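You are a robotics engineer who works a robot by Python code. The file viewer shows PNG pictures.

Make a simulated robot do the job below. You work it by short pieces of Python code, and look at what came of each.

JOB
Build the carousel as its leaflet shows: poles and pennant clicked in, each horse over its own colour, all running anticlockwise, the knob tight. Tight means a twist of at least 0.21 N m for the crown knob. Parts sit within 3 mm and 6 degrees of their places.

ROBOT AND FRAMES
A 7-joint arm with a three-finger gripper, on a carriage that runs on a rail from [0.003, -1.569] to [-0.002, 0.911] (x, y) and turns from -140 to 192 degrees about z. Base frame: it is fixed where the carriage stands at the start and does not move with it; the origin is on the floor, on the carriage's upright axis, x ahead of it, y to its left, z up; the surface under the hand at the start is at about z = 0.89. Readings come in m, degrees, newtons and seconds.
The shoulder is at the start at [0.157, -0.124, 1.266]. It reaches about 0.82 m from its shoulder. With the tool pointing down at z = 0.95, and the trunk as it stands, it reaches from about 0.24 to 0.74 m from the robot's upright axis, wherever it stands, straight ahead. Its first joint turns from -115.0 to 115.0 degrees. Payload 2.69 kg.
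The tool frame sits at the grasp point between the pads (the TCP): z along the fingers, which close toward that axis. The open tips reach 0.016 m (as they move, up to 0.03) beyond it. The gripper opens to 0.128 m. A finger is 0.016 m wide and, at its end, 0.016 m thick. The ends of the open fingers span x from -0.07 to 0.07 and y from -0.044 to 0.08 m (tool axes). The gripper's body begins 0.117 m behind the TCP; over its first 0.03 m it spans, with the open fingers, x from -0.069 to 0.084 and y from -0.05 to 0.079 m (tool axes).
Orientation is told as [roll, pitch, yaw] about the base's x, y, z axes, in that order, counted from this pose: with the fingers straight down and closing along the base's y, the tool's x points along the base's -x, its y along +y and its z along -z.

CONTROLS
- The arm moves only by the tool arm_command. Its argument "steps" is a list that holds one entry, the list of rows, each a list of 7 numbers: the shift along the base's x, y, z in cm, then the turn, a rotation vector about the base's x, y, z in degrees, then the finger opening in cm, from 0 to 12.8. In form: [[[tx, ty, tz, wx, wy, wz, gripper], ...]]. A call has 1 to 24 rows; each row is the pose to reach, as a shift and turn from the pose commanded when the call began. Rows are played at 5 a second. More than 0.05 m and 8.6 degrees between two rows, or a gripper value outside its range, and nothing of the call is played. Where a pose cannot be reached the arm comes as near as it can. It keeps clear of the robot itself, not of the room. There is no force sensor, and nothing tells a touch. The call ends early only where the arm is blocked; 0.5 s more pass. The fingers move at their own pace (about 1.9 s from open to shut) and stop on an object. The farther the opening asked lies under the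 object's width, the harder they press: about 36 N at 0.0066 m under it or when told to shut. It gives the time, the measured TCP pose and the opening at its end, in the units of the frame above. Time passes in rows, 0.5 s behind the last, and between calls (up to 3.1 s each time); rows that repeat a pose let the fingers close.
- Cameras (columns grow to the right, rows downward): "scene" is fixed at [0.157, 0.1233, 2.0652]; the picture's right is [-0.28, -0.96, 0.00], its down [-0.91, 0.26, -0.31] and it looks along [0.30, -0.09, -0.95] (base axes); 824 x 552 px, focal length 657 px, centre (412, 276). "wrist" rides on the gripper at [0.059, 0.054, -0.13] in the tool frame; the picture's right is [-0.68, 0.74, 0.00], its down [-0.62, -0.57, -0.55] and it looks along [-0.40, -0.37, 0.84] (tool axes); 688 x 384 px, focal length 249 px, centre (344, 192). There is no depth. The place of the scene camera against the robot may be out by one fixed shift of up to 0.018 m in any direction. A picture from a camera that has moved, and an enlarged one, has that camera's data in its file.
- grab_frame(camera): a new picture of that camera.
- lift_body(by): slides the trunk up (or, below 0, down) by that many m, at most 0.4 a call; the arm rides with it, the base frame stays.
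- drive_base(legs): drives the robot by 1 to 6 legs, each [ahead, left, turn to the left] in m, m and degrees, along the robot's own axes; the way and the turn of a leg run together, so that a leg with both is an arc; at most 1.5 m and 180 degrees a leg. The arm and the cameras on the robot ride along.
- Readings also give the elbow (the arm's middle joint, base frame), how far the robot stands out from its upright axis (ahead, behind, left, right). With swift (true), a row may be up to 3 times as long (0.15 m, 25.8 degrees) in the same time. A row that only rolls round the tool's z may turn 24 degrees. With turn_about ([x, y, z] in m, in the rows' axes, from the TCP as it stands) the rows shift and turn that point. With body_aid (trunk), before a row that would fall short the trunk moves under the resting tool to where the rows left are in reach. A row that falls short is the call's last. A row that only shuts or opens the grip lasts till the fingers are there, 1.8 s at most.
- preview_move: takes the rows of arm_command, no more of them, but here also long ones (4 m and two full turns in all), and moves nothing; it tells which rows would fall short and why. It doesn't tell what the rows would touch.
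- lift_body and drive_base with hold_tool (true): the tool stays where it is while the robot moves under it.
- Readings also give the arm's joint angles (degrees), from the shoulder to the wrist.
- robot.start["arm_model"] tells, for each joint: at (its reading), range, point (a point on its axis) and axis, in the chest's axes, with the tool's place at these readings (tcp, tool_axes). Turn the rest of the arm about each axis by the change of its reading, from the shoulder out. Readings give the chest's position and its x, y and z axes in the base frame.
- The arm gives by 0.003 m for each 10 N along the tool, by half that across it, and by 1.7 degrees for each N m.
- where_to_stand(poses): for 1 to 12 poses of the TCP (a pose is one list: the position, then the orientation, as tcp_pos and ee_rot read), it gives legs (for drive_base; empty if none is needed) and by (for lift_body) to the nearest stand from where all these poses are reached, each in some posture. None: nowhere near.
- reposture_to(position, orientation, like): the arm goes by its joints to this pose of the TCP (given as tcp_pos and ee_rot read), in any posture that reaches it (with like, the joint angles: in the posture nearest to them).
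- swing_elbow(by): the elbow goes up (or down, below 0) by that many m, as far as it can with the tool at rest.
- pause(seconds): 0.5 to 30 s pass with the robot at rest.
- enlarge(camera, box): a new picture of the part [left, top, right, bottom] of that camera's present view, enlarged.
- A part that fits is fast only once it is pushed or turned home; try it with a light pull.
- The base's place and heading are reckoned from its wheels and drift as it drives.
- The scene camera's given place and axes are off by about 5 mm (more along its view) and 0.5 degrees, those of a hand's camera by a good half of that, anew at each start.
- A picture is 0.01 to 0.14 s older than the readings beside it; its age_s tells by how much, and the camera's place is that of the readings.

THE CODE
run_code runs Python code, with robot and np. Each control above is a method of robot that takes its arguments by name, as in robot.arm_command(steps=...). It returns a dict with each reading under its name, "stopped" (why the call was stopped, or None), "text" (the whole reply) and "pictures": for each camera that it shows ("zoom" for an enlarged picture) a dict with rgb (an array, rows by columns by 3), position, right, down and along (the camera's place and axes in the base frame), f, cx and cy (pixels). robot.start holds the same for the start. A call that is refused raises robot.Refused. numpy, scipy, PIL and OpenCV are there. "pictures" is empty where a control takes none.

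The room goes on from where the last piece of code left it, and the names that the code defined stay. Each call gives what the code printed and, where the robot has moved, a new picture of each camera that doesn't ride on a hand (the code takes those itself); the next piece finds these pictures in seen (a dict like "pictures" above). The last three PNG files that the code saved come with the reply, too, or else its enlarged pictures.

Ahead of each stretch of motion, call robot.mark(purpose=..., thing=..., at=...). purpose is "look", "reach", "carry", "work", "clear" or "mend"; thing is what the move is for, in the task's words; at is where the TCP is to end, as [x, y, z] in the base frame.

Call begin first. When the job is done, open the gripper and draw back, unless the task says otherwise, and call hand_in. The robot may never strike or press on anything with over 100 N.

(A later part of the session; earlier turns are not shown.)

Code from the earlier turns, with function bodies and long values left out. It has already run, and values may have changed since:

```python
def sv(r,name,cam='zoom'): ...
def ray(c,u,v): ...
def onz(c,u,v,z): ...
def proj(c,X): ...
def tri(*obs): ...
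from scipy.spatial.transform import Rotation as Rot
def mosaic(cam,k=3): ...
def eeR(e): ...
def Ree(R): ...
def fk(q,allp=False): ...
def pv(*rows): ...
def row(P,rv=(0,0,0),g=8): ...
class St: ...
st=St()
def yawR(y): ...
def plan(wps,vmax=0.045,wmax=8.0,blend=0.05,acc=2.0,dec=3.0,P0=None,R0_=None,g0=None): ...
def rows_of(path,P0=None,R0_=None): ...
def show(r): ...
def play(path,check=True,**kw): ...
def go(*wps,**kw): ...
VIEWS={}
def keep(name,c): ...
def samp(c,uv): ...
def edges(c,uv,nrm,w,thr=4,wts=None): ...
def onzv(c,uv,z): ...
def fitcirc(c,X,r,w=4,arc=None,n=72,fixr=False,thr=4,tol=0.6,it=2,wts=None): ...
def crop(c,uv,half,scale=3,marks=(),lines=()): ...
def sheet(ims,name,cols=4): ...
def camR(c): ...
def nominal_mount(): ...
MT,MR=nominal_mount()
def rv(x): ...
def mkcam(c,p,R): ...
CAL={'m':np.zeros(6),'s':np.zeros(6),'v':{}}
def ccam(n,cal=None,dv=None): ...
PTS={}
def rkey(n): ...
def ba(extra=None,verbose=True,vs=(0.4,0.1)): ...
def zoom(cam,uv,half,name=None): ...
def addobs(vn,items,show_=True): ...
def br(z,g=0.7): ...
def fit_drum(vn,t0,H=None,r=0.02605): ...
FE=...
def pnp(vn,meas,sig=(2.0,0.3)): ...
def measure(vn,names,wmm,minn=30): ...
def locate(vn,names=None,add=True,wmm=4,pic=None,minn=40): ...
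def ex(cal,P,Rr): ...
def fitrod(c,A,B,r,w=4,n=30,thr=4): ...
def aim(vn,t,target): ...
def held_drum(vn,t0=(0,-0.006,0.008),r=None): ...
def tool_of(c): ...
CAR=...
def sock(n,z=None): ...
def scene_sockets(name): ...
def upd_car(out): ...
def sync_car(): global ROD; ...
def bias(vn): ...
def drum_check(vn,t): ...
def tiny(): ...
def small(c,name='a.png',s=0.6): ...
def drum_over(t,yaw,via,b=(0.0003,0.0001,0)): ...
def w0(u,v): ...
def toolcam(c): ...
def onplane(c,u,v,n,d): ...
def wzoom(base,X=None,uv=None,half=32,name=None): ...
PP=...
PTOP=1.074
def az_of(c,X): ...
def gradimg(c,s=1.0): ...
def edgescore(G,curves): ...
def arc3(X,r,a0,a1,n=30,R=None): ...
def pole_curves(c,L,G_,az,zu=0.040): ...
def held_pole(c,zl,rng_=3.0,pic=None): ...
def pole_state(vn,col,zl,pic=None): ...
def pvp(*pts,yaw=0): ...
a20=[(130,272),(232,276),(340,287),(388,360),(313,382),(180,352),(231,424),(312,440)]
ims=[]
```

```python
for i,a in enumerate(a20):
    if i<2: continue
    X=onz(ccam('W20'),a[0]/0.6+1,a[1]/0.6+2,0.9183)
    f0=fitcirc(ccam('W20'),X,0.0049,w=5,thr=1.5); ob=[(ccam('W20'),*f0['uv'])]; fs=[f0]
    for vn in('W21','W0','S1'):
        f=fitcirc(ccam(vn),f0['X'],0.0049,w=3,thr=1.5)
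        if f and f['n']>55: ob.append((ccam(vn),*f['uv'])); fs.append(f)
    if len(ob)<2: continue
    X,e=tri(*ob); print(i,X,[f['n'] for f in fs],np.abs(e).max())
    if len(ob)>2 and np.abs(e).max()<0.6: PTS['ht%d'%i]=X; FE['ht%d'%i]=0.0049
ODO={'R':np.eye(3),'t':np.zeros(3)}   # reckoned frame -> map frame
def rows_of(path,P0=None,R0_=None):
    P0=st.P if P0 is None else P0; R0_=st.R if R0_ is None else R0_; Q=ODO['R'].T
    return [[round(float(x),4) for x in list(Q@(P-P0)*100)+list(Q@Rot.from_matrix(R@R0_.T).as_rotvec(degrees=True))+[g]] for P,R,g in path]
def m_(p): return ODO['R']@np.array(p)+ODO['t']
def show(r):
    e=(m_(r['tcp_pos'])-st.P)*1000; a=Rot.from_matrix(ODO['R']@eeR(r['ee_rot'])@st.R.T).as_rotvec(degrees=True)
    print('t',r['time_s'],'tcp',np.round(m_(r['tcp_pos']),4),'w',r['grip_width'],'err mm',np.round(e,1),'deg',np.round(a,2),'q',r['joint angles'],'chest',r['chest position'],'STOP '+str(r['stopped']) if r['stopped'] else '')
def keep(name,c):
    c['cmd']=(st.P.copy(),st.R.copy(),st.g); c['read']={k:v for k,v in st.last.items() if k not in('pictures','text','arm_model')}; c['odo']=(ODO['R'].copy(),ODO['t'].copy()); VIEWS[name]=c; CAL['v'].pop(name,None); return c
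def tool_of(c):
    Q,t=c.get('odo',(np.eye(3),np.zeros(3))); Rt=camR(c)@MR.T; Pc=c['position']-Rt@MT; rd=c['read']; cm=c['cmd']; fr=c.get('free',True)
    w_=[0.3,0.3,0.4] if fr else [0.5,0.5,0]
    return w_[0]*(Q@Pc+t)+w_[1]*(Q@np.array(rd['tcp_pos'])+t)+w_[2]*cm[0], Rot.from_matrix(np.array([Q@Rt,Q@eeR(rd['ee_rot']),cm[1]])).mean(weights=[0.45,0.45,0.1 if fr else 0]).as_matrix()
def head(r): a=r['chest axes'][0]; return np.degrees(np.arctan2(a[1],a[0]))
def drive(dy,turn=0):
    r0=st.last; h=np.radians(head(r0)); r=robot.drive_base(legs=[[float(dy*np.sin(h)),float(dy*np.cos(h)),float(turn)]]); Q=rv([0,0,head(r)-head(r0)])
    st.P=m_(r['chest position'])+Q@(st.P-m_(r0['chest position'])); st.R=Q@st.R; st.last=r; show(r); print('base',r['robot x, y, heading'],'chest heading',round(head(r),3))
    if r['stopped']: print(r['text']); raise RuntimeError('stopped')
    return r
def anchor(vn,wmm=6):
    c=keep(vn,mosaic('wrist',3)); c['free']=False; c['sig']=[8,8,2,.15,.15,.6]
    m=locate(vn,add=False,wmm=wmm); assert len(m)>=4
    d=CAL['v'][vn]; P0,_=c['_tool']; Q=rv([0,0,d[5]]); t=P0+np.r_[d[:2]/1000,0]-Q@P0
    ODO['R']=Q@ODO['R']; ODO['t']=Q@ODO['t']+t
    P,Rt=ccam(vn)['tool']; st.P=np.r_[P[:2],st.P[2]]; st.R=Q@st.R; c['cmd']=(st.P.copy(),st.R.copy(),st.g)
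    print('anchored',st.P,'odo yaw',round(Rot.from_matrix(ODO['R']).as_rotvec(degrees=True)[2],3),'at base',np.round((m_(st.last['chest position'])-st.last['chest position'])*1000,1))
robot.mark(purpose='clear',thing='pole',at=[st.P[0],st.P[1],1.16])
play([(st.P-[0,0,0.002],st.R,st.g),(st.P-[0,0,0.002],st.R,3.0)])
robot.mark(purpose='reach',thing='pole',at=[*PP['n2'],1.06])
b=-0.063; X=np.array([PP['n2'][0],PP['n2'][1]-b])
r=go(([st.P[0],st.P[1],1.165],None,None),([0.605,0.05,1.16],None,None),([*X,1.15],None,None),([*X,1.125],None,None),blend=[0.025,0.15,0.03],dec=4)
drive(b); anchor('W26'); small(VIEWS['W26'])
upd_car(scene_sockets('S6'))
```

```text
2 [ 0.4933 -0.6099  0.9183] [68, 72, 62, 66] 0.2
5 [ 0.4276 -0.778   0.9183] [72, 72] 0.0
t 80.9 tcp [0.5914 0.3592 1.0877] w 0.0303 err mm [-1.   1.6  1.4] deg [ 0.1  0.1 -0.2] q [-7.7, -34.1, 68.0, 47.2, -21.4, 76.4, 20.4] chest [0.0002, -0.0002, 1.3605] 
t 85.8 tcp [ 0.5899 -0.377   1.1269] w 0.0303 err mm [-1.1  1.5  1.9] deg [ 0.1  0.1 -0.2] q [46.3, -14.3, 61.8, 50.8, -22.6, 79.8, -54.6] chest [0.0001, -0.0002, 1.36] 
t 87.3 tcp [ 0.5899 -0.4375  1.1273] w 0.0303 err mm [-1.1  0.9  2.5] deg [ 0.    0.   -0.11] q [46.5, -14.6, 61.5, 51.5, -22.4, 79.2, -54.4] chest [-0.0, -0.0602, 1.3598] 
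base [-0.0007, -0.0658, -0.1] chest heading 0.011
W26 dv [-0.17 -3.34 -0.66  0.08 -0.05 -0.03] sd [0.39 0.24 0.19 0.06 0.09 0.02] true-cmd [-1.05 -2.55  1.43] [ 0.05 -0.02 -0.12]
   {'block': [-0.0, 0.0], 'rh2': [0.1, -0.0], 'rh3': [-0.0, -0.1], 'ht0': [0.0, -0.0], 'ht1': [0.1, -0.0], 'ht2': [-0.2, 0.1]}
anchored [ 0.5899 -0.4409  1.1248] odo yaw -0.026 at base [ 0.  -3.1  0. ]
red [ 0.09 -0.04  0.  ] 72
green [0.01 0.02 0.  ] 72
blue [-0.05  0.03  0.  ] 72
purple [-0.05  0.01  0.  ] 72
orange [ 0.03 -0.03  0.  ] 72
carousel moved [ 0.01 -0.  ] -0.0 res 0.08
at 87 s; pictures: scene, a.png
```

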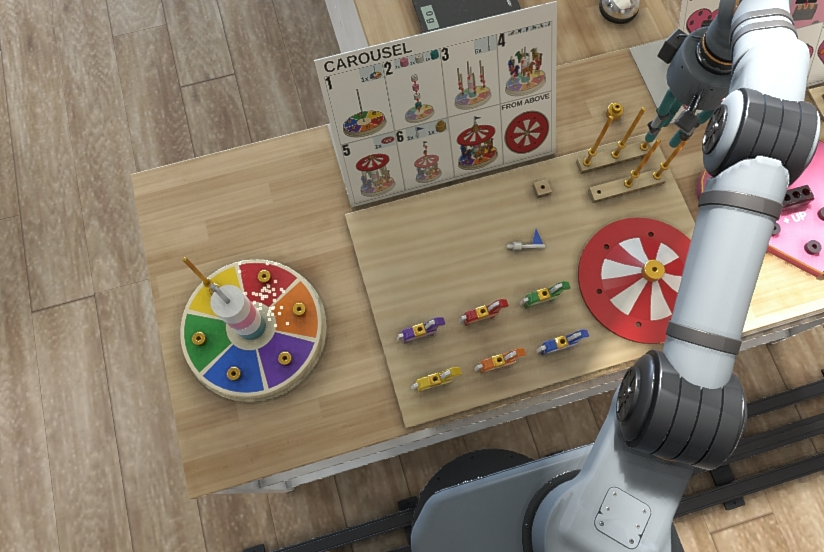

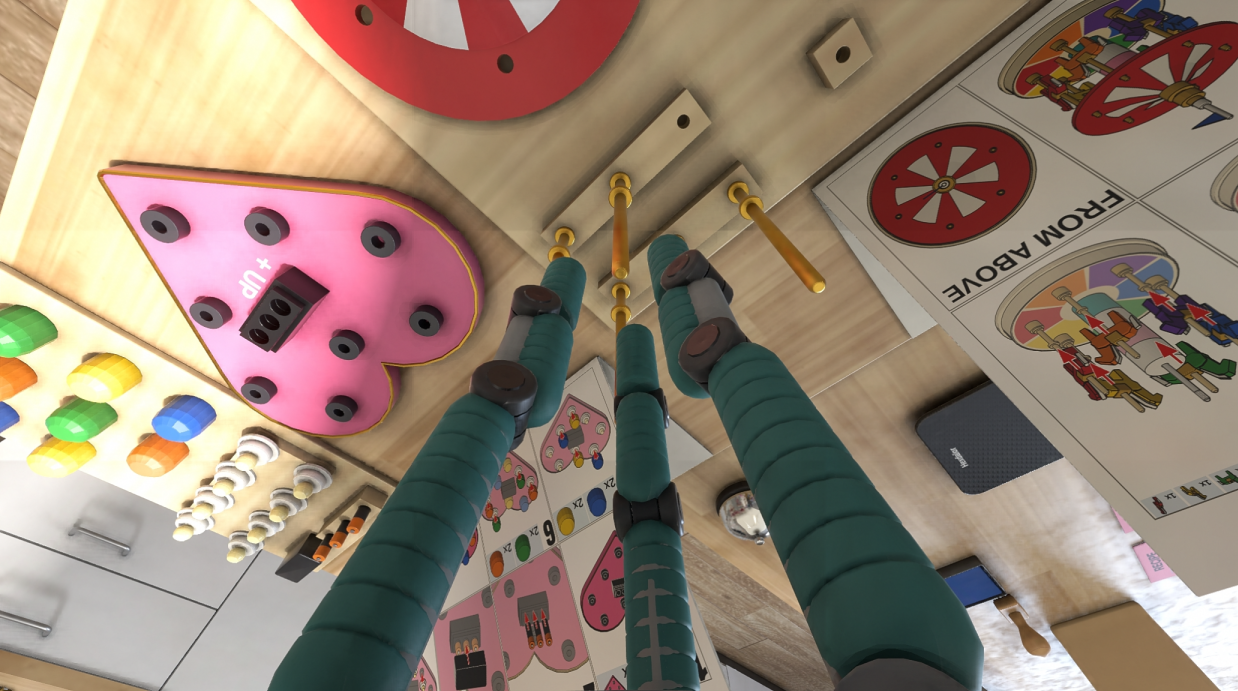

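```python
NV=[26]
def nv():
    NV[0]+=1; return 'W%d'%NV[0]
def pole_pick(name,vn):
    T=np.r_[PP[name],PTOP]; cz=wzoom(vn,np.r_[PP[name],1.0],half=36); P,Rt=cz['tool']
    f=fitcirc(cz,T,0.0026,w=6); fr=fitrod(cz,T-[0,0,0.09],T-[0,0,0.02],0.0039,w=6,n=12)
    print('top offset',np.round((f['X']-T)*1000,2),'side',np.median(fr['off'])*1000)
    assert np.abs(f['X']-T).max()<0.0015
    Pn=np.r_[(T[:2]+f['X'][:2])/2,1.06]-bias(vn)*[0.7,0.7,1]
    p=plan([(Pn+[0,0,0.03],None,None),(Pn,None,2.6)],vmax=0.025,blend=0.02); p.append((p[-1][0],p[-1][1],0.0))
    r=play(p); assert 0.005<r['grip_width']<0.0085
    v=nv(); keep(v,mosaic('wrist',3)); locate(v,add=False); zl=ccam(v)['tool'][0][2]-0.9135; print('zl',zl)
    return zl,bias(v)
def pole_carry(col,via,blend,zl,yaw=None,b=(0,0,0)):
    Y=sock(col); robot.mark(purpose='carry',thing='pole',at=[Y[0],Y[1],1.087]); E=Y[:2]-np.array(b)[:2]
    p=plan([(st.P+[0,0,0.08],None,None)]+via+[([*E,1.145],yaw,None),([*E,1.11],None,None)],blend=[0.04]+blend+[0.018],dec=4,acc=3)
    print('rows',len(p),'min dist to rod',round(min(np.linalg.norm(x[0][:2]-CAR['x']) for x in p),3)); play(p)
    v=nv(); keep(v,mosaic('wrist',3)); locate(v,add=False,wmm=5)
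    cz=wzoom(v,Y+[0,0,0.035],half=32); L,ax=held_pole(cz,zl,pic='a.png'); tip=L-ax*0.016
    f=fitcirc(cz,Y,0.0107,w=4,arc=(az_of(cz,Y)-110,az_of(cz,Y)+110)); print('tip - socket',np.round((tip-Y)*1000,2),'socket seen',np.round((f['X']-Y)*1000,2),f['n'])
    return v,L,tip
zl,b_=pole_pick('n2','W26')
v,L,tip=pole_carry('green',[([0.53,0.0,1.16],None,None),([0.425,0.25,1.155],None,None),([0.43,0.385,1.15],None,None)],[0.15,0.06,0.05],zl)
```

```text
top offset [0.03 0.1  0.  ] side 0.18561259737400781
t 89.8 tcp [ 0.5914 -0.4428  1.0606] w 0.006 err mm [ 0.4 -1.4  2. ] deg [-0.   -0.3  -0.21] q [46.8, -14.8, 68.7, 52.5, -18.8, 69.0, -50.9] chest [-0.0011, -0.0627, 1.3591] 
W27 dv [ 0.34  1.66  0.61 -0.01 -0.03  0.06] sd [0.36 0.25 0.15 0.08 0.14 0.01] true-cmd [0.16 0.34 1.78] [ 0.   -0.2  -0.08]
   {'block': [-0.0, 0.0], 'rh2': [0.0, -0.0], 'ht0': [0.0, 0.0], 'ht1': [-0.0, -0.0], 'ht2': [-0.0, 0.0]}
zl 0.14685281427210928
rows 27 min dist to rod 0.088
t 95.1 tcp [0.4941 0.3959 1.1485] w 0.0075 err mm [-0.3 -2.   2.3] deg [-0.   -0.2  -0.21] q [-23.4, -30.6, 58.5, 52.9, -23.3, 81.1, 31.0] chest [0.001, -0.0625, 1.3614] 
t 96.1 tcp [0.5136 0.4009 1.1121] w 0.0072 err mm [-0.4 -0.9  2.1] deg [-0.   -0.2  -0.21] q [-26.1, -25.8, 65.5, 46.7, -22.9, 80.1, 29.2] chest [0.0011, -0.0621, 1.3614] 
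W28 dv [ 0.    1.94  0.58  0.03 -0.02  0.09] sd [0.14 0.09 0.24 0.01 0.04 0.01] true-cmd [0.06 1.05 1.8 ] [ 0.07 -0.16 -0.05]
   {'block': [0.1, -0.0], 'hgreen': [-0.1, 0.3], 'hred': [-0.1, 0.2], 'rh0': [-1.2, -0.4], 'rh1': [0.1, -0.1], 'rh2': [0.2, -0.1], 'rh4': [0.2, -0.0], 'rh5': [0.1, -0.1], 'spurple': [-0.0, -0.0], 'sblue': [0.2, -0.1], 'sgreen': [-0.2, 0.0], 'ht0': [-0.2, 0.0], 'ht1': [-0.1, 0.1], 'ht2': [0.1, 0.1]}
pole collar in tool [-0.64  0.35 -0.39  0.74] score 4.65 median 2.11 lean deg [-0.26  0.09]
tip - socket [ 1.18  1.55 12.01] socket seen [-0.1  -0.05  0.  ] 67
at 96 s; pictures: scene, a.png
```

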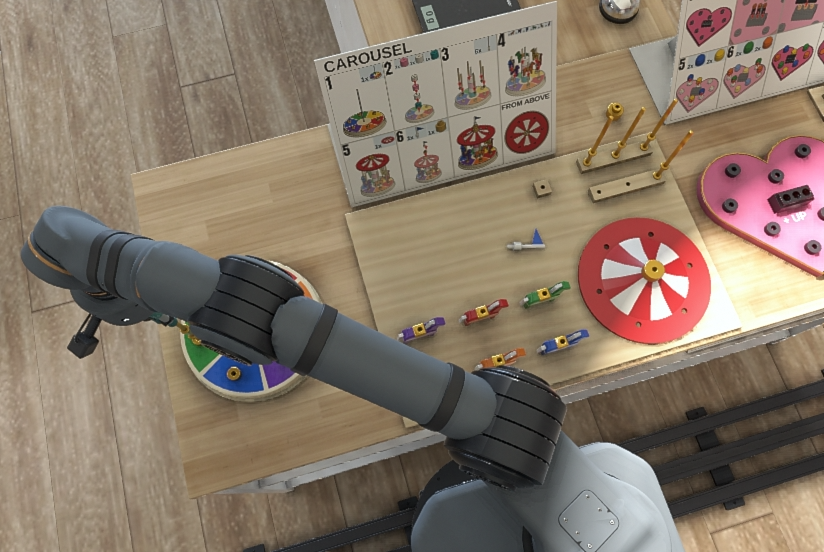

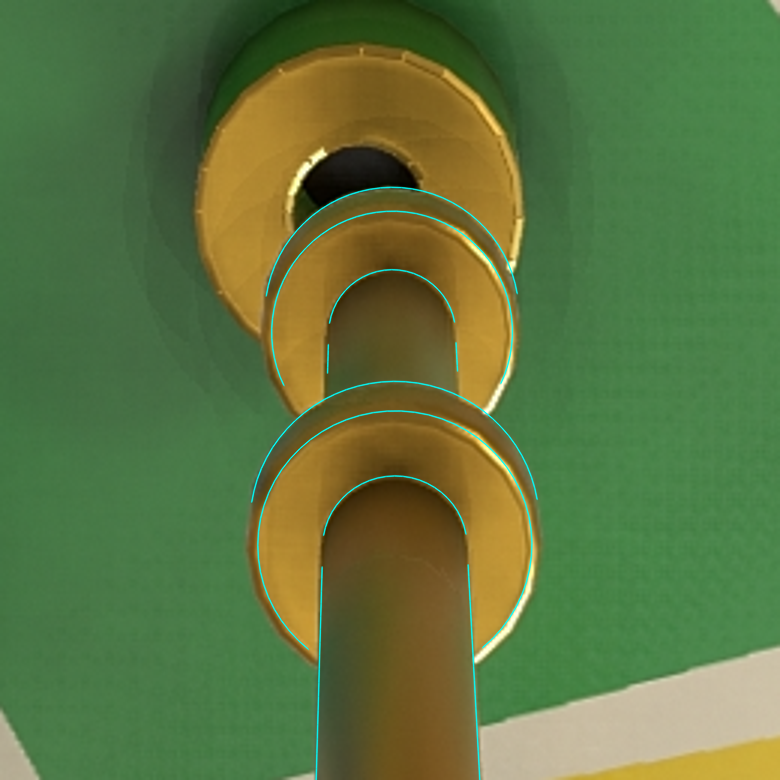

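```python
def pole_insert(col,v,L,tip,zl,gain=0.85):
    Y=sock(col); FE.pop('s'+col,None); robot.mark(purpose='work',thing='pole',at=[Y[0],Y[1],1.087])
    P0=st.P-np.r_[(tip-Y)[:2]*gain,0]; dz=L[2]-(Y[2]+0.0033); zn=P0[2]-dz; b0=bias(v)[2]
    go((P0-[0,0,0.004],None,None),([P0[0],P0[1],zn-0.0055],None,None),vmax=0.006,blend=0.002,acc=1,dec=1.5)
    v1=nv(); L1,ax=pole_state(v1,col,zl,'a.png'); gap=L1[2]-0.004-Y[2]; print('press: give mm',round((bias(v1)[2]-b0)*1000,2))
    assert gap<0.0003
    z1=ccam(v1)['tool'][0][2]
    go(([st.P[0],st.P[1],z1-b0+0.0025],None,None),vmax=0.004,acc=1,dec=1)
    v2=nv(); L2,ax=pole_state(v2,col,zl,'b.png'); rise=ccam(v2)['tool'][0][2]-z1; print('PULL: rise mm',round(rise*1000,2),'give',round((bias(v2)[2]-b0)*1000,2))
    return rise
rise=pole_insert('green',v,L,tip,zl)
```

```text
t 97.6 tcp [0.5141 0.398  1.0867] w 0.0072 err mm [ 1.1 -2.5  6.9] deg [ 0.2  -0.2  -0.11] q [-25.1, -26.9, 68.1, 47.5, -21.3, 75.7, 31.0] chest [-0.0004, -0.0641, 1.3614] 
W29 dv [-0.33  2.5  -0.46  0.    0.01  0.01] sd [0.13 0.14 0.35 0.02 0.04 0.01] true-cmd [0.22 0.37 7.34] [ 0.22 -0.2  -0.15]
   {'block': [-0.0, -0.1], 'hred': [-0.1, 0.2], 'rh0': [-0.1, -0.0], 'rh1': [-0.0, -0.1], 'rh2': [0.0, -0.1], 'rh4': [0.1, -0.1], 'rh5': [0.1, -0.0], 'spurple': [-0.0, -0.0], 'sblue': [0.1, 0.0], 'ht1': [-0.1, 0.2], 'ht2': [0.0, 0.1]}
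pole collar in tool [-0.25  0.43 -0.99  0.08] score 4.29 median 2.08 lean deg [ 0.11 -0.37]
collar underside - socket [-0.04  0.08 -0.66]
press: give mm 5.54
t 98.5 tcp [0.5144 0.3982 1.0868] w 0.0072 err mm [ 1.4 -2.3 -1. ] deg [-0.   -0.1  -0.01] q [-24.9, -27.2, 67.7, 48.0, -21.3, 75.7, 31.0] chest [0.0006, -0.0628, 1.3594] 
W30 dv [-1.3   2.95  0.11  0.13 -0.1  -0.06] sd [0.13 0.14 0.35 0.02 0.04 0.01] true-cmd [ 0.45  0.6  -0.65] [ 0.15 -0.13 -0.15]
   {'block': [-0.0, -0.1], 'hred': [-0.2, 0.2], 'rh0': [-0.1, -0.1], 'rh1': [0.1, -0.1], 'rh2': [0.0, -0.1], 'rh4': [0.2, -0.0], 'rh5': [0.1, -0.0], 'spurple': [0.0, 0.0], 'sblue': [0.0, -0.0], 'ht1': [-0.2, 0.2], 'ht2': [0.0, 0.2]}
pole collar in tool [-0.16  0.45 -0.69  0.61] score 4.33 median 2.13 lean deg [ 0.09 -0.08]
collar underside - socket [-0.06  0.12 -0.61]
PULL: rise mm 0.05 give -2.45
at 99 s; pictures: scene, a.png, b.png
```

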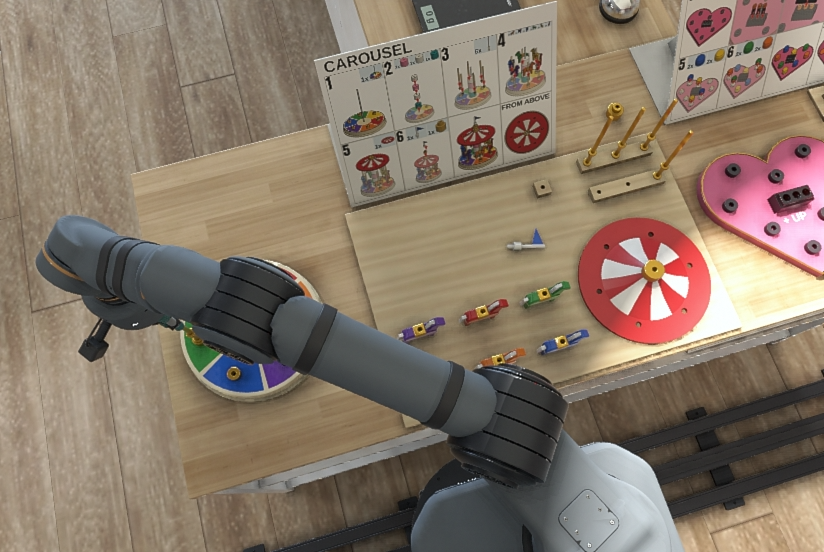

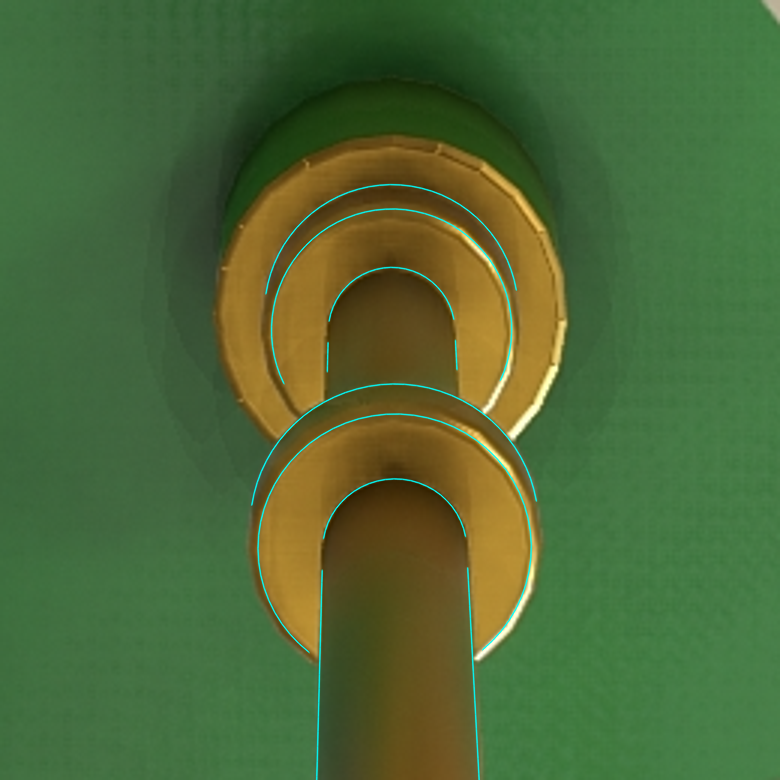

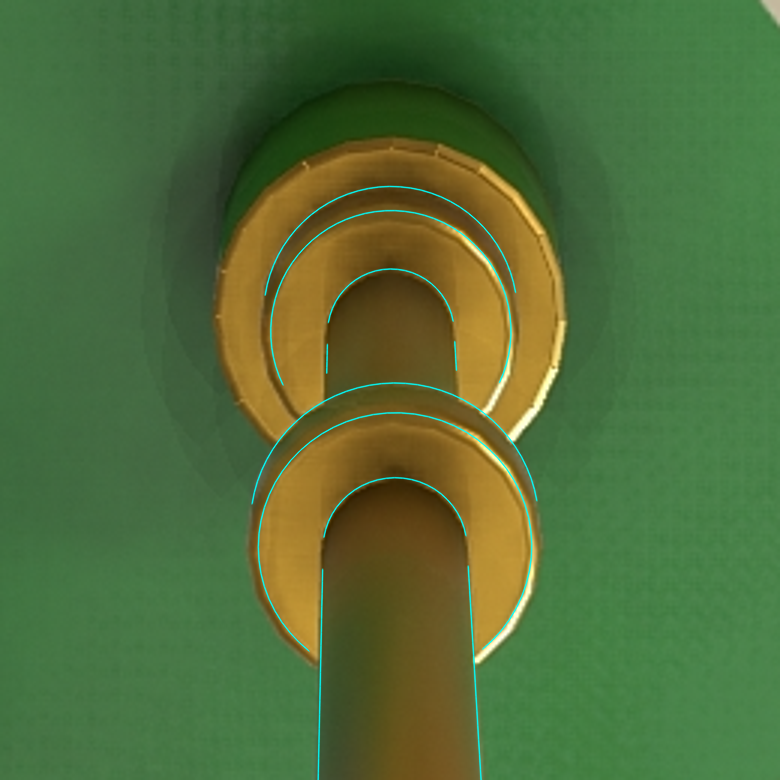

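```python
_plan0=globals().get('_plan0',plan)
def plan(wps,**kw):
    p=_plan0(wps,**kw)
    if len(p)>24 and kw.get('vmax',0.045)>=0.045:
        for acc,dec in((kw.get('acc',2),kw.get('dec',3)),(2,3),(1.5,2.5)):
            k2=dict(kw,vmax=0.0495,wmax=8.5,acc=acc,dec=dec); q=_plan0(wps,**k2)
            if len(q)<=24: return q
    return p
def pole_release():
    robot.mark(purpose='clear',thing='pole',at=[st.P[0],st.P[1],1.16])
    play([(st.P-[0,0,0.0025],st.R,st.g),(st.P-[0,0,0.0025],st.R,3.0)])
assert rise<0.0008
pole_release()
robot.mark(purpose='reach',thing='pole',at=[*PP['f1'],1.06])
b=-0.052; X=np.array([PP['f1'][0],PP['f1'][1]-b])
r=go(([st.P[0],st.P[1],1.16],None,None),([0.465,0.33,1.205],None,None),([*X,1.15],None,None),([*X,1.125],None,None),blend=[0.025,0.06,0.03],dec=4)
drive(b); v=nv(); anchor(v)
upd_car(scene_sockets('S7'))
zl,b_=pole_pick('f1',v)
v,L,tip=pole_carry('red',[([0.61,0.0,1.155],None,None)],[0.15],zl,b=(0.0005,0.0007))
```

```text
t 99.4 tcp [0.5145 0.3982 1.087 ] w 0.0299 err mm [ 1.5 -2.3  1.7] deg [-0.   -0.1  -0.01] q [-25.1, -26.9, 67.8, 47.7, -21.4, 75.8, 30.9] chest [0.0002, -0.0631, 1.3597] 
t 104.4 tcp [ 0.6559 -0.3322  1.1274] w 0.0299 err mm [-0.1 -2.7  2.4] deg [-0.   -0.1  -0.01] q [32.9, -11.7, 61.6, 51.2, -22.4, 79.3, -43.8] chest [-0.0004, -0.0627, 1.3597] 
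t 105.9 tcp [ 0.6561 -0.3803  1.1283] w 0.0299 err mm [ 0.5 -1.3  4.1] deg [-0.1  -0.1  -0.03] q [33.0, -11.7, 61.5, 51.4, -22.3, 79.2, -43.7] chest [-0.0009, -0.1124, 1.3589] 
base [-0.0034, -0.1127, -0.2] chest heading 0.029
W31 dv [ 0.17 -1.08 -1.17  0.16 -0.06 -0.12] sd [0.3  0.28 0.22 0.07 0.07 0.02] true-cmd [ 0.55 -2.44  2.26] [ 0.1  -0.13 -0.2 ]
   {'block': [-0.1, 0.1], 'knob': [0.3, -0.0], 'rh2': [-0.1, 0.0], 'ht0': [0.1, -0.1], 'ht1': [-0.0, -0.1], 'ht2': [-0.1, 0.1]}
anchored [ 0.6561 -0.3814  1.1242] odo yaw -0.143 at base [ 0.7 -2.8  0. ]
red [ 0.08 -0.03  0.  ] 72
blue [-0.05  0.03  0.  ] 72
purple [-0.06  0.01  0.  ] 72
orange [ 0.03 -0.03  0.  ] 72
carousel moved [ 0.   -0.01] -0.0 res 0.08
top offset [-0.37 -0.23  0.  ] side 0.09537654078896818
t 108.4 tcp [ 0.6551 -0.3847  1.0607] w 0.0067 err mm [-0.7 -3.1  3. ] deg [-0.1  -0.1  -0.03] q [33.2, -12.0, 68.5, 53.1, -18.8, 68.6, -39.9] chest [-0.0008, -0.1146, 1.3599] 
W32 dv [ 0.39  3.06  0.81  0.07 -0.08  0.07] sd [0.37 0.18 0.34 0.06 0.13 0.02] true-cmd [0.12 1.16 2.19] [-0.01 -0.13 -0.01]
   {'block': [0.0, -0.0], 'rh2': [0.0, -0.0], 'ht1': [0.0, -0.0], 'ht2': [-0.0, 0.1]}
zl 0.1464334688303699
rows 21 min dist to rod 0.09
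t 113.1 tcp [0.5936 0.2671 1.1131] w 0.0067 err mm [ 0.1 -0.3  3.1] deg [ 0.3  -0.2  -0.13] q [-19.5, -21.2, 65.7, 45.7, -22.9, 80.7, 17.8] chest [-0.0008, -0.1142, 1.3599] 
W33 dv [-1.29  2.52  0.29  0.04 -0.01  0.1 ] sd [0.21 0.15 0.34 0.02 0.06 0.01] true-cmd [-0.54  1.77  2.11] [ 0.3  -0.15 -0.05]
   {'block': [0.0, 0.1], 'hgreen': [0.2, 0.1], 'hred': [-0.1, 0.1], 'rh1': [0.0, -0.1], 'rh2': [0.1, -0.1], 'sorange': [-0.0, -0.1], 'ht1': [-0.2, -0.1], 'ht2': [-0.1, 0.0]}
pole collar in tool [-0.48 -0.05 -0.71  0.43] score 4.75 median 2.13 lean deg [-0.05 -0.1 ]
tip - socket [-0.17  1.81 12.75] socket seen [-0.1 -0.   0. ] 59
at 113 s; pictures: scene, a.png
```

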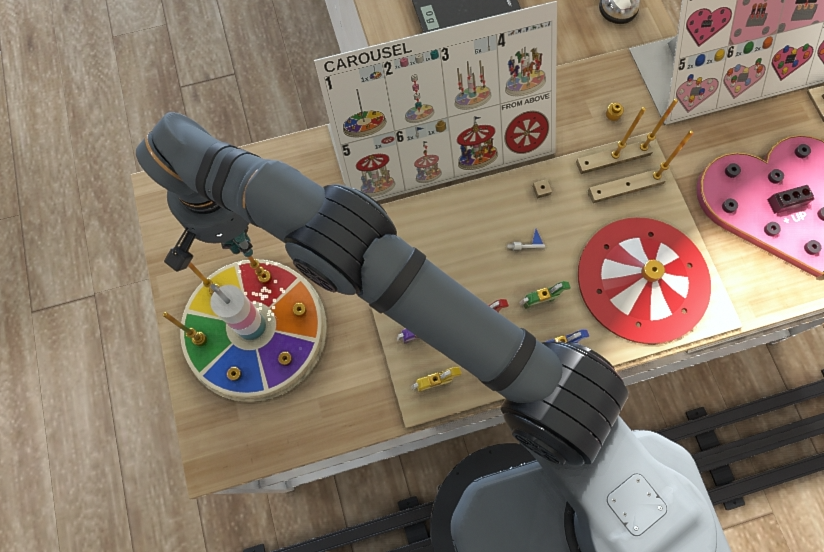

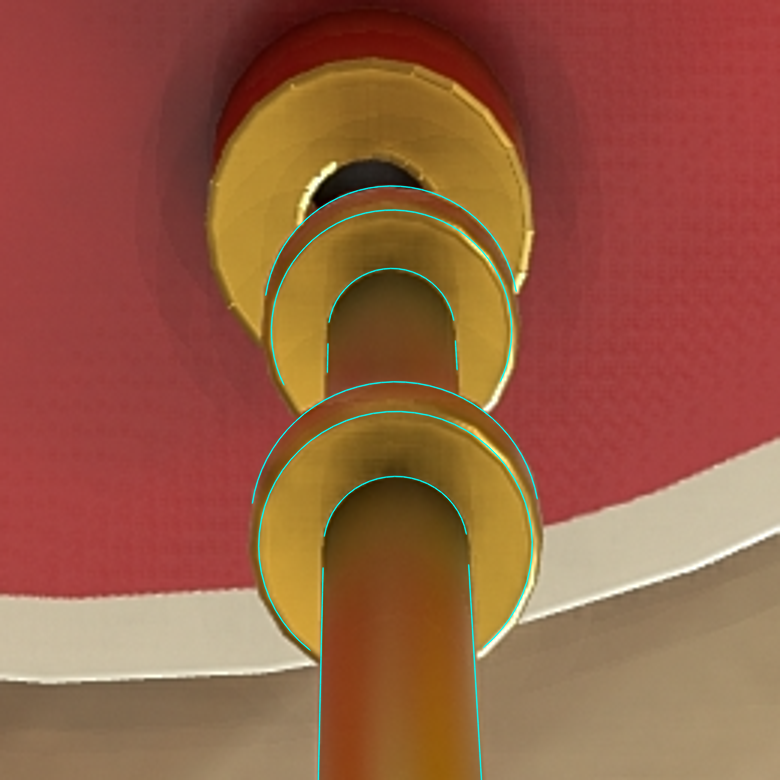

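```python
rise=pole_insert('red',v,L,tip,zl)
```

```text
t 114.6 tcp [0.5941 0.264  1.0871] w 0.0067 err mm [ 0.5 -1.9  8. ] deg [ 0.4  -0.4  -0.13] q [-18.7, -22.0, 68.4, 46.5, -21.4, 76.2, 19.6] chest [-0.0017, -0.1151, 1.3593] 
W34 dv [-1.    3.43 -0.08 -0.02  0.05  0.18] sd [0.18 0.14 0.37 0.02 0.06 0.01] true-cmd [-0.47  1.24  7.51] [ 0.37 -0.26 -0.04]
   {'block': [0.1, 0.1], 'hgreen': [-0.0, -0.0], 'hred': [0.0, 0.1], 'rh1': [0.0, -0.1], 'rh2': [0.0, -0.1], 'sorange': [-0.0, -0.0], 'ht2': [-0.1, 0.1]}
pole collar in tool [-0.09  0.12 -0.85  0.25] score 4.84 median 2.25 lean deg [ 0.05 -0.31]
collar underside - socket [-0.06  0.08 -0.8 ]
press: give mm 5.4
t 115.4 tcp [0.5942 0.2642 1.0871] w 0.0067 err mm [ 0.6 -1.7  0.1] deg [ 0.2  -0.2  -0.13] q [-18.6, -22.3, 67.9, 47.1, -21.4, 76.2, 19.6] chest [0.0001, -0.1141, 1.3594] 
W35 dv [-1.43  3.49 -0.88  0.07 -0.06  0.11] sd [0.14 0.13 0.33 0.02 0.04 0.01] true-cmd [-0.37  1.49 -0.35] [ 0.24 -0.25 -0.02]
   {'block': [0.0, 0.0], 'knob': [-0.1, -0.0], 'hgreen': [0.0, 0.1], 'hred': [0.0, 0.1], 'rh1': [0.1, -0.1], 'rh2': [0.1, -0.2], 'sorange': [-0.0, -0.1], 'ht2': [-0.1, 0.1]}
pole collar in tool [-0.05  0.18 -0.86  0.19] score 5.1 median 2.35 lean deg [ 0.09 -0.24]
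collar underside - socket [-0.05  0.06 -0.76]
PULL: rise mm 0.04 give -2.46
at 115 s; pictures: scene, a.png, b.png
```

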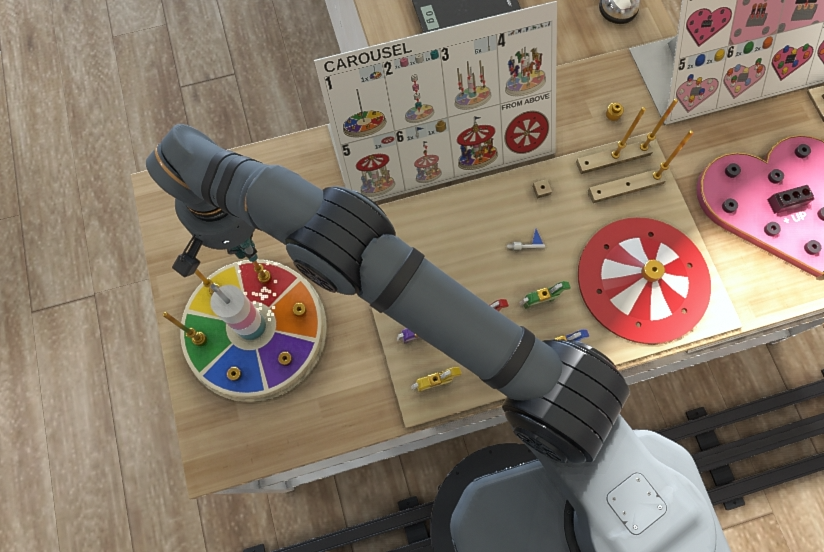

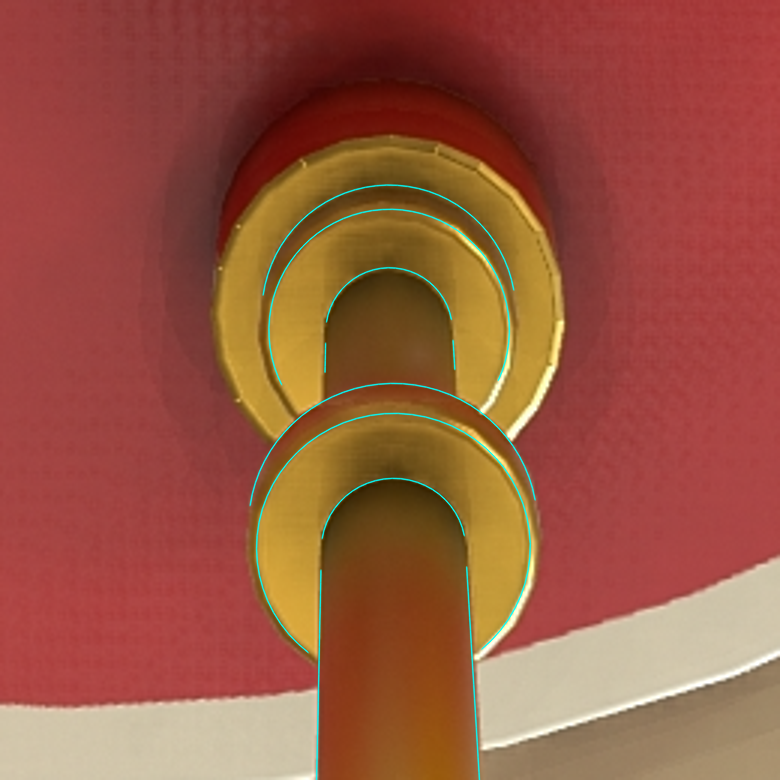

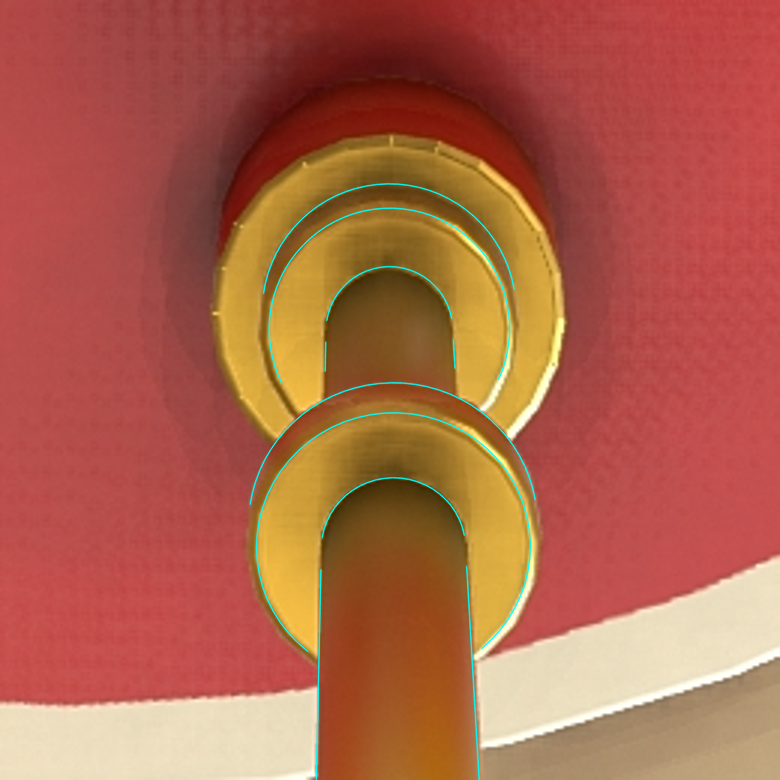

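```python
assert rise<0.0008
st.P=st.P+[-0.0002,0.0013,0.0021]; ODO['t']=ODO['t']+[-0.0008,0.003,0]
def to_pole(name,via,blend,b=0):
    robot.mark(purpose='reach',thing='pole',at=[*PP[name],1.06]); X=np.array([PP[name][0],PP[name][1]-b])
    go(([st.P[0],st.P[1],1.165],None,None),*via,([*X,1.155],None,None),([*X,1.125],None,None),blend=[0.025]+blend+[0.025],dec=4)
    v=nv()
    if b: drive(b); anchor(v)
    else: keep(v,mosaic('wrist',3)); locate(v,add=False)
    return v
pole_release()
v=to_pole('n3',[],[])
upd_car(scene_sockets('S8'))
zl,b_=pole_pick('n3',v)
v,L,tip=pole_carry('blue',[([0.52,0.0,1.16],None,None),([0.425,0.25,1.155],None,None)],[0.15,0.06],zl,b=(0.0003,0.0005))
```

```text
t 116.3 tcp [0.5927 0.2666 1.0878] w 0.0305 err mm [-0.7 -0.6  1.2] deg [ 0.2  -0.2  -0.13] q [-18.7, -22.2, 68.0, 47.1, -21.4, 76.3, 19.6] chest [0.0002, -0.1138, 1.3601] 
t 121.4 tcp [ 0.5908 -0.5022  1.1271] w 0.0305 err mm [-0.2 -0.7  2.1] deg [ 0.2  -0.2  -0.23] q [41.8, -7.4, 62.6, 48.9, -22.8, 81.0, -57.5] chest [-0.0011, -0.1142, 1.3573] 
W36 dv [-0.08  0.75 -0.34  0.12  0.02  0.13] sd [0.65 0.74 0.33 0.21 0.16 0.03] true-cmd [0.17 0.42 0.76] [ 0.29 -0.14 -0.07]
   {'knob': [0.0, -0.1], 'ht0': [-0.0, -0.1], 'ht1': [0.1, -0.0], 'ht2': [-0.1, 0.2]}
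blue [-0.07  0.05  0.  ] 72
purple [-0.07  0.03  0.  ] 72
orange [ 0.01 -0.01  0.  ] 72
carousel moved [-0.04  0.03] 0.01 res 0.05
top offset [ 0.43 -0.55  0.  ] side 0.11498402563078954
t 123.8 tcp [ 0.5891 -0.5023  1.0595] w 0.0068 err mm [-2.  -0.2  0.3] deg [ 0.4   0.1  -0.13] q [41.5, -7.1, 70.0, 49.4, -19.6, 71.5, -54.2] chest [-0.001, -0.1143, 1.3573] 
W37 dv [ 1.63  0.46  0.27  0.02 -0.01  0.13] sd [0.46 0.49 0.29 0.21 0.15 0.03] true-cmd [ 0.76  0.31 -0.  ] [ 0.38  0.11 -0.02]
   {'knob': [0.0, -0.1], 'ht0': [-0.0, -0.1], 'ht1': [0.1, -0.0], 'ht2': [-0.1, 0.1]}
zl 0.14573643390210944
rows 24 min dist to rod 0.084
t 129.0 tcp [0.4366 0.3555 1.1109] w 0.0063 err mm [0.1 0.4 0.9] deg [ 0.2  -0.1  -0.23] q [-24.9, -35.1, 54.5, 71.0, -17.2, 63.5, 43.1] chest [-0.0001, -0.1132, 1.3591] 
W38 dv [-1.13 -0.37  0.38  0.05 -0.04  0.09] sd [0.22 0.11 0.28 0.02 0.07 0.01] true-cmd [-1.02 -0.21  0.85] [ 0.29 -0.11 -0.1 ]
   {'hgreen': [-0.1, 0.2], 'hred': [-0.1, 0.2], 'rh0': [0.1, -0.1], 'rh1': [0.2, -0.1], 'rh2': [0.1, -0.2], 'rh4': [0.2, -0.1], 'spurple': [0.0, -0.2], 'sblue': [-0.0, 0.1], 'ht0': [-0.2, 0.0], 'ht1': [0.0, 0.0], 'ht2': [-0.2, 0.0]}
pole collar in tool [-0.62 -0.18 -0.8   0.53] score 4.86 median 2.23 lean deg [-0.03  0.01]
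tip - socket [-0.41 -0.17 12.18] socket seen [-0.11 -0.09  0.  ] 64
at 129 s; pictures: scene, a.png
```

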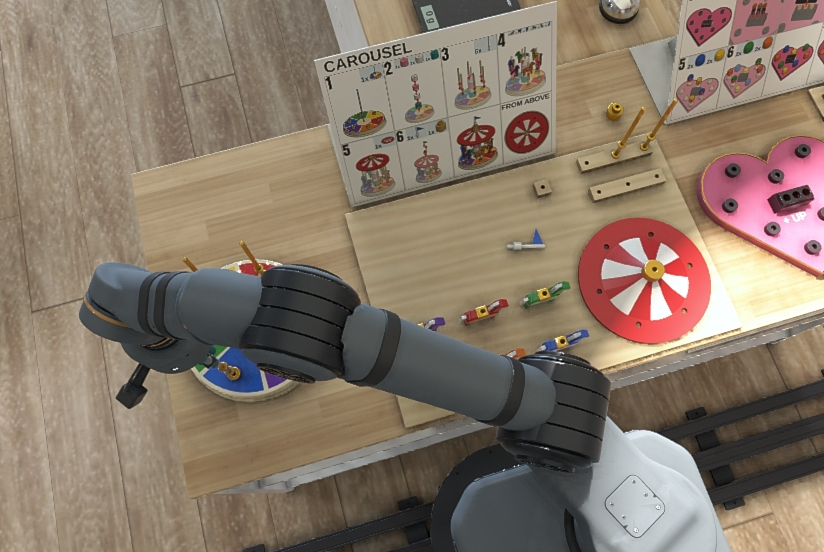

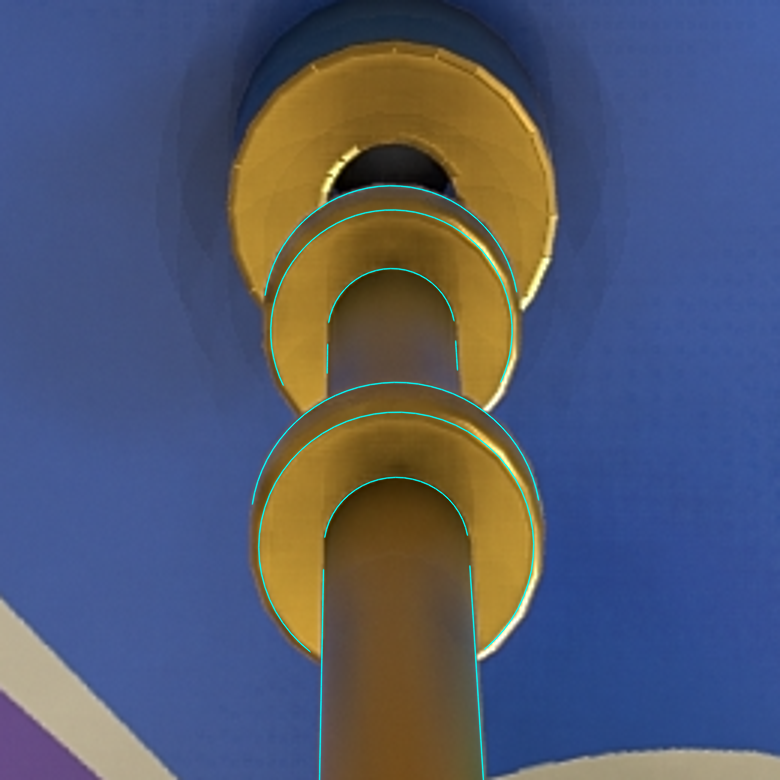

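```python
z=zoom('scene',(636,160),50,'Sq'); c=ccam('Sq')
for n in('n1','n2','n3','f1'):
    X=np.r_[PP[n],PTS['block'][2]]; f=fitcirc(c,X,0.0045,w=4); print(n,f['X'],f['r'],f['n']); PTS['k'+n]=f['X']; FE['k'+n]=0.0045
rise=pole_insert('blue',v,L,tip,zl)
```

```text
n1 [ 0.5909 -0.3818  0.9099] 0.004377711725700484 72
n2 [ 0.591  -0.4418  0.9099] 0.004373623501993243 72
n3 [ 0.5912 -0.5018  0.9099] 0.004381363941566264 72
f1 [ 0.6559 -0.3816  0.9099] 0.004363177411549774 72
t 130.6 tcp [0.4367 0.3553 1.0862] w 0.0063 err mm [-0.1  0.   6.6] deg [ 0.4  -0.4  -0.23] q [-22.9, -37.7, 58.5, 69.3, -16.4, 60.6, 44.6] chest [-0.0011, -0.1152, 1.3594] 
W39 dv [-0.83 -0.02 -1.15 -0.04  0.08  0.18] sd [0.17 0.22 0.39 0.02 0.04 0.01] true-cmd [-0.86 -0.78  5.75] [ 0.34 -0.26 -0.06]
   {'hred': [-0.1, 0.4], 'rh0': [0.1, -0.1], 'rh1': [0.1, -0.1], 'rh2': [-0.1, -0.1], 'rh4': [0.2, -0.2], 'spurple': [-0.0, -0.1], 'ht0': [-0.0, 0.1], 'ht1': [-0.2, 0.1], 'ht2': [-0.1, 0.2], 'kn1': [0.1, -0.0], 'kn2': [0.1, -0.1], 'kn3': [-0.1, -0.1]}
pole collar in tool [-0.14  0.09 -1.03  0.04] score 4.48 median 2.23 lean deg [ 0.11 -0.36]
collar underside - socket [-0.01 -0.15 -1.29]
press: give mm 4.9
t 131.3 tcp [0.4368 0.3555 1.0862] w 0.0063 err mm [-0.   0.2 -0.8] deg [ 0.3  -0.4  -0.23] q [-22.8, -37.9, 58.1, 69.8, -16.4, 60.5, 44.7] chest [0.0, -0.1149, 1.3596] 
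W40 dv [-0.87  0.02 -0.96  0.05  0.09  0.14] sd [0.17 0.21 0.33 0.02 0.04 0.01] true-cmd [-0.81 -0.52 -1.45] [ 0.34 -0.22 -0.08]
   {'hgreen': [-0.2, 0.1], 'hred': [0.1, 0.3], 'rh0': [0.1, -0.1], 'rh1': [0.1, -0.1], 'rh2': [0.0, -0.2], 'rh4': [0.2, -0.2], 'spurple': [-0.0, -0.1], 'ht0': [-0.0, 0.1], 'ht1': [-0.1, 0.2], 'ht2': [-0.2, 0.1], 'kn1': [-0.0, -0.1], 'kn2': [0.0, -0.1], 'kn3': [0.1, -0.0]}
pole collar in tool [-0.14 -0.1  -1.    0.08] score 4.48 median 2.26 lean deg [ 0.13 -0.27]
collar underside - socket [-0.06 -0.09 -1.1 ]
PULL: rise mm 0.2 give -2.3
at 131 s; pictures: scene, a.png, b.png
```

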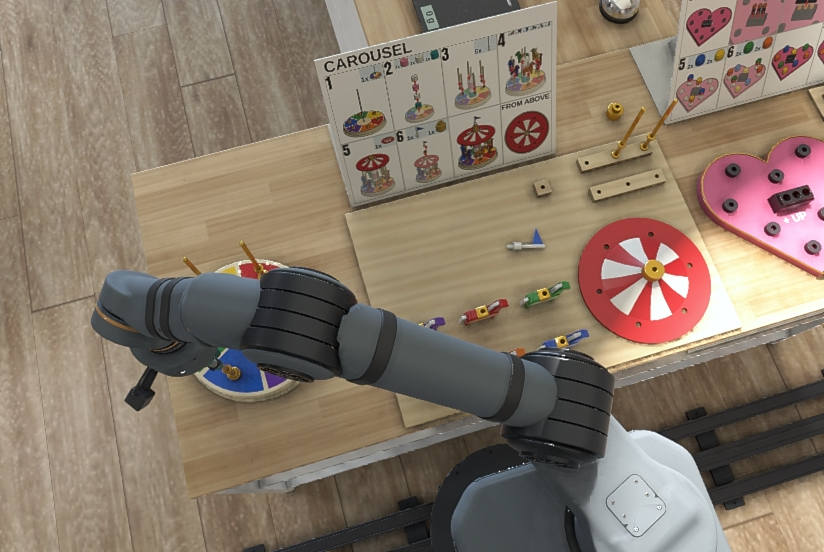

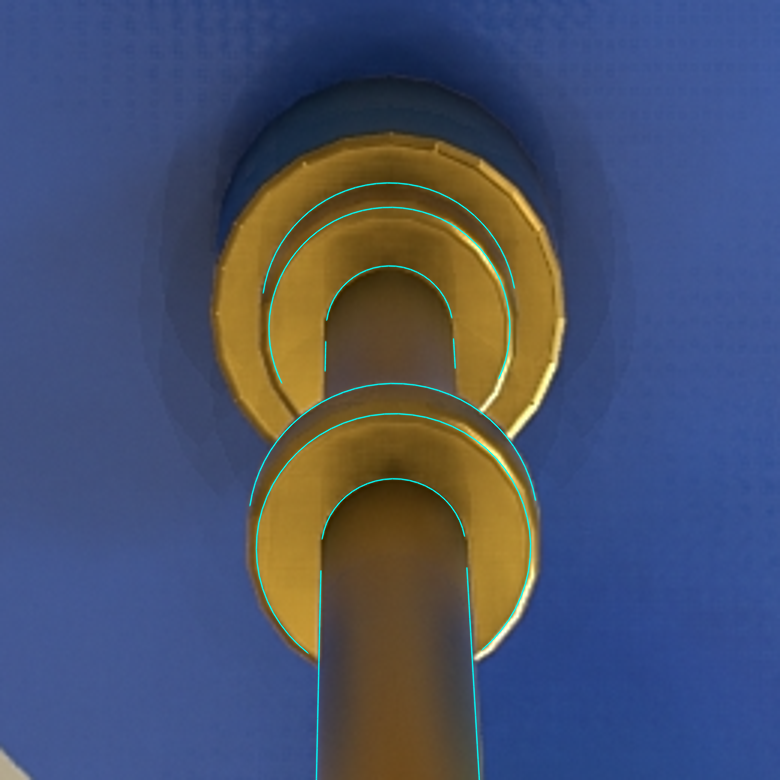

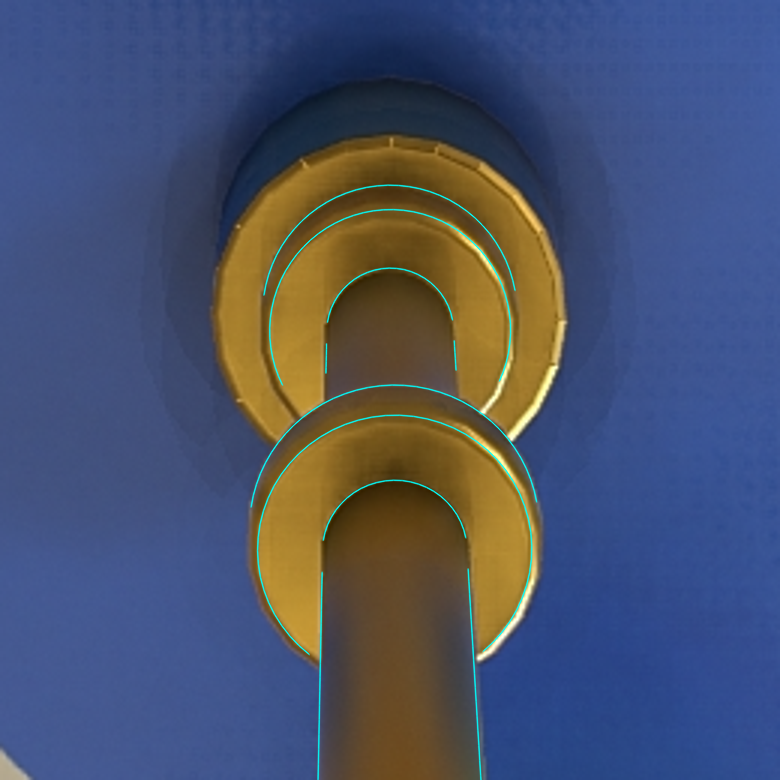

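```python
assert rise<0.0008
for n in('n1','n2','n3','f1'): FE['k'+n]=0.0044
pole_release()
v=to_pole('f2',[([0.445,0.22,1.17],None,None)],[0.08],b=-0.12)
upd_car(scene_sockets('S9'))
zl,b_=pole_pick('f2',v)
v,L,tip=pole_carry('orange',[],[],zl,b=(0.0003,0.001))
```

```text
t 132.2 tcp [0.4363 0.3551 1.0862] w 0.0298 err mm [-0.5 -0.2  1.7] deg [ 0.3  -0.3  -0.23] q [-22.8, -37.8, 58.3, 69.7, -16.3, 60.4, 44.7] chest [-0.0003, -0.115, 1.3598] 
t 136.9 tcp [ 0.6556 -0.3213  1.1252] w 0.0292 err mm [-0.4  0.2  0.2] deg [ 0.1  -0.2  -0.13] q [29.6, -13.8, 55.9, 64.2, -19.2, 70.3, -35.1] chest [-0.0005, -0.115, 1.3598] 
t 138.7 tcp [ 0.6556 -0.4404  1.1261] w 0.0297 err mm [ 0.2 -1.2  0.1] deg [ 0.1  -0.2  -0.13] q [29.6, -13.9, 55.8, 64.2, -19.2, 70.2, -35.1] chest [-0.0008, -0.2327, 1.3608] 
base [-0.0016, -0.2308, 0.1] chest heading 0.017
W41 dv [ 1.21  0.05 -0.04  0.   -0.02  0.13] sd [0.42 0.41 0.32 0.11 0.11 0.02] true-cmd [ 1.54 -1.41 -0.6 ] [ 0.13 -0.18 -0.06]
   {'ht0': [0.1, 0.0], 'ht1': [-0.0, -0.0], 'ht2': [-0.1, -0.0], 'kn1': [-0.1, -0.0], 'kn2': [0.0, 0.0], 'kn3': [0.2, 0.1], 'kf1': [-0.1, -0.0]}
anchored [ 0.6569 -0.4407  1.126 ] odo yaw -0.015 at base [ 0.3 -1.2  0. ]
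purple [-0.04  0.02  0.  ] 72
orange [ 0.03 -0.03  0.  ] 72
carousel moved [-0.   -0.01] -0.0 res 0.04
top offset [ 0.49 -0.06  0.  ] side 0.0966453151034658
t 141.3 tcp [ 0.6562 -0.442   1.06  ] w 0.0063 err mm [-0.1 -0.5 -0.6] deg [-0.   -0.3  -0.13] q [29.7, -13.9, 63.2, 65.4, -16.0, 59.8, -31.8] chest [0.0, -0.2338, 1.3599] 
W42 dv [ 0.37  0.5  -0.28 -0.08 -0.03 -0.06] sd [0.48 0.45 0.28 0.17 0.19 0.02] true-cmd [ 0.38  0.23 -0.66] [-0.07 -0.27 -0.19]
   {'ht1': [0.0, -0.1], 'ht2': [-0.1, 0.1], 'kn1': [-0.1, 0.0], 'kn2': [-0.0, 0.0], 'kn3': [0.2, 0.1], 'kf1': [-0.0, -0.1]}
zl 0.14644073300482918
rows 21 min dist to rod 0.091
t 146.0 tcp [0.5155 0.2197 1.1106] w 0.0063 err mm [-1.  -1.2  0.6] deg [ 0.4  -0.1  -0.13] q [-26.9, -23.4, 62.3, 53.8, -20.7, 74.8, 29.6] chest [0.0002, -0.2336, 1.359] 
W43 dv [ 0.19  0.24 -0.96  0.06  0.03 -0.07] sd [0.11 0.08 0.19 0.02 0.03 0.01] true-cmd [ 0.09 -0.3  -0.51] [ 0.43 -0.06 -0.22]
   {'block': [0.1, 0.1], 'hub': [0.1, 0.1], 'hgreen': [-0.2, 0.1], 'hred': [-0.2, 0.1], 'rh0': [-0.3, -0.2], 'rh1': [0.1, -0.0], 'rh2': [0.0, -0.1], 'rh4': [0.3, -0.1], 'rh5': [0.2, -0.1], 'sorange': [-0.1, -0.0], 'spurple': [0.1, 0.0], 'ht0': [-0.2, 0.1], 'ht1': [-0.2, 0.1], 'ht2': [-0.1, 0.1], 'kn1': [0.1, -0.0], 'kn2': [0.1, -0.1], 'kn3': [0.1, -0.1], 'kf1': [0.1, -0.1]}
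pole collar in tool [-0.57  0.43 -0.6   0.61] score 4.73 median 1.97 lean deg [-0.04 -0.35]
tip - socket [ 0.52  0.32 10.12] socket seen [-0.05  0.13  0.  ] 57
at 146 s; pictures: scene, a.png
```

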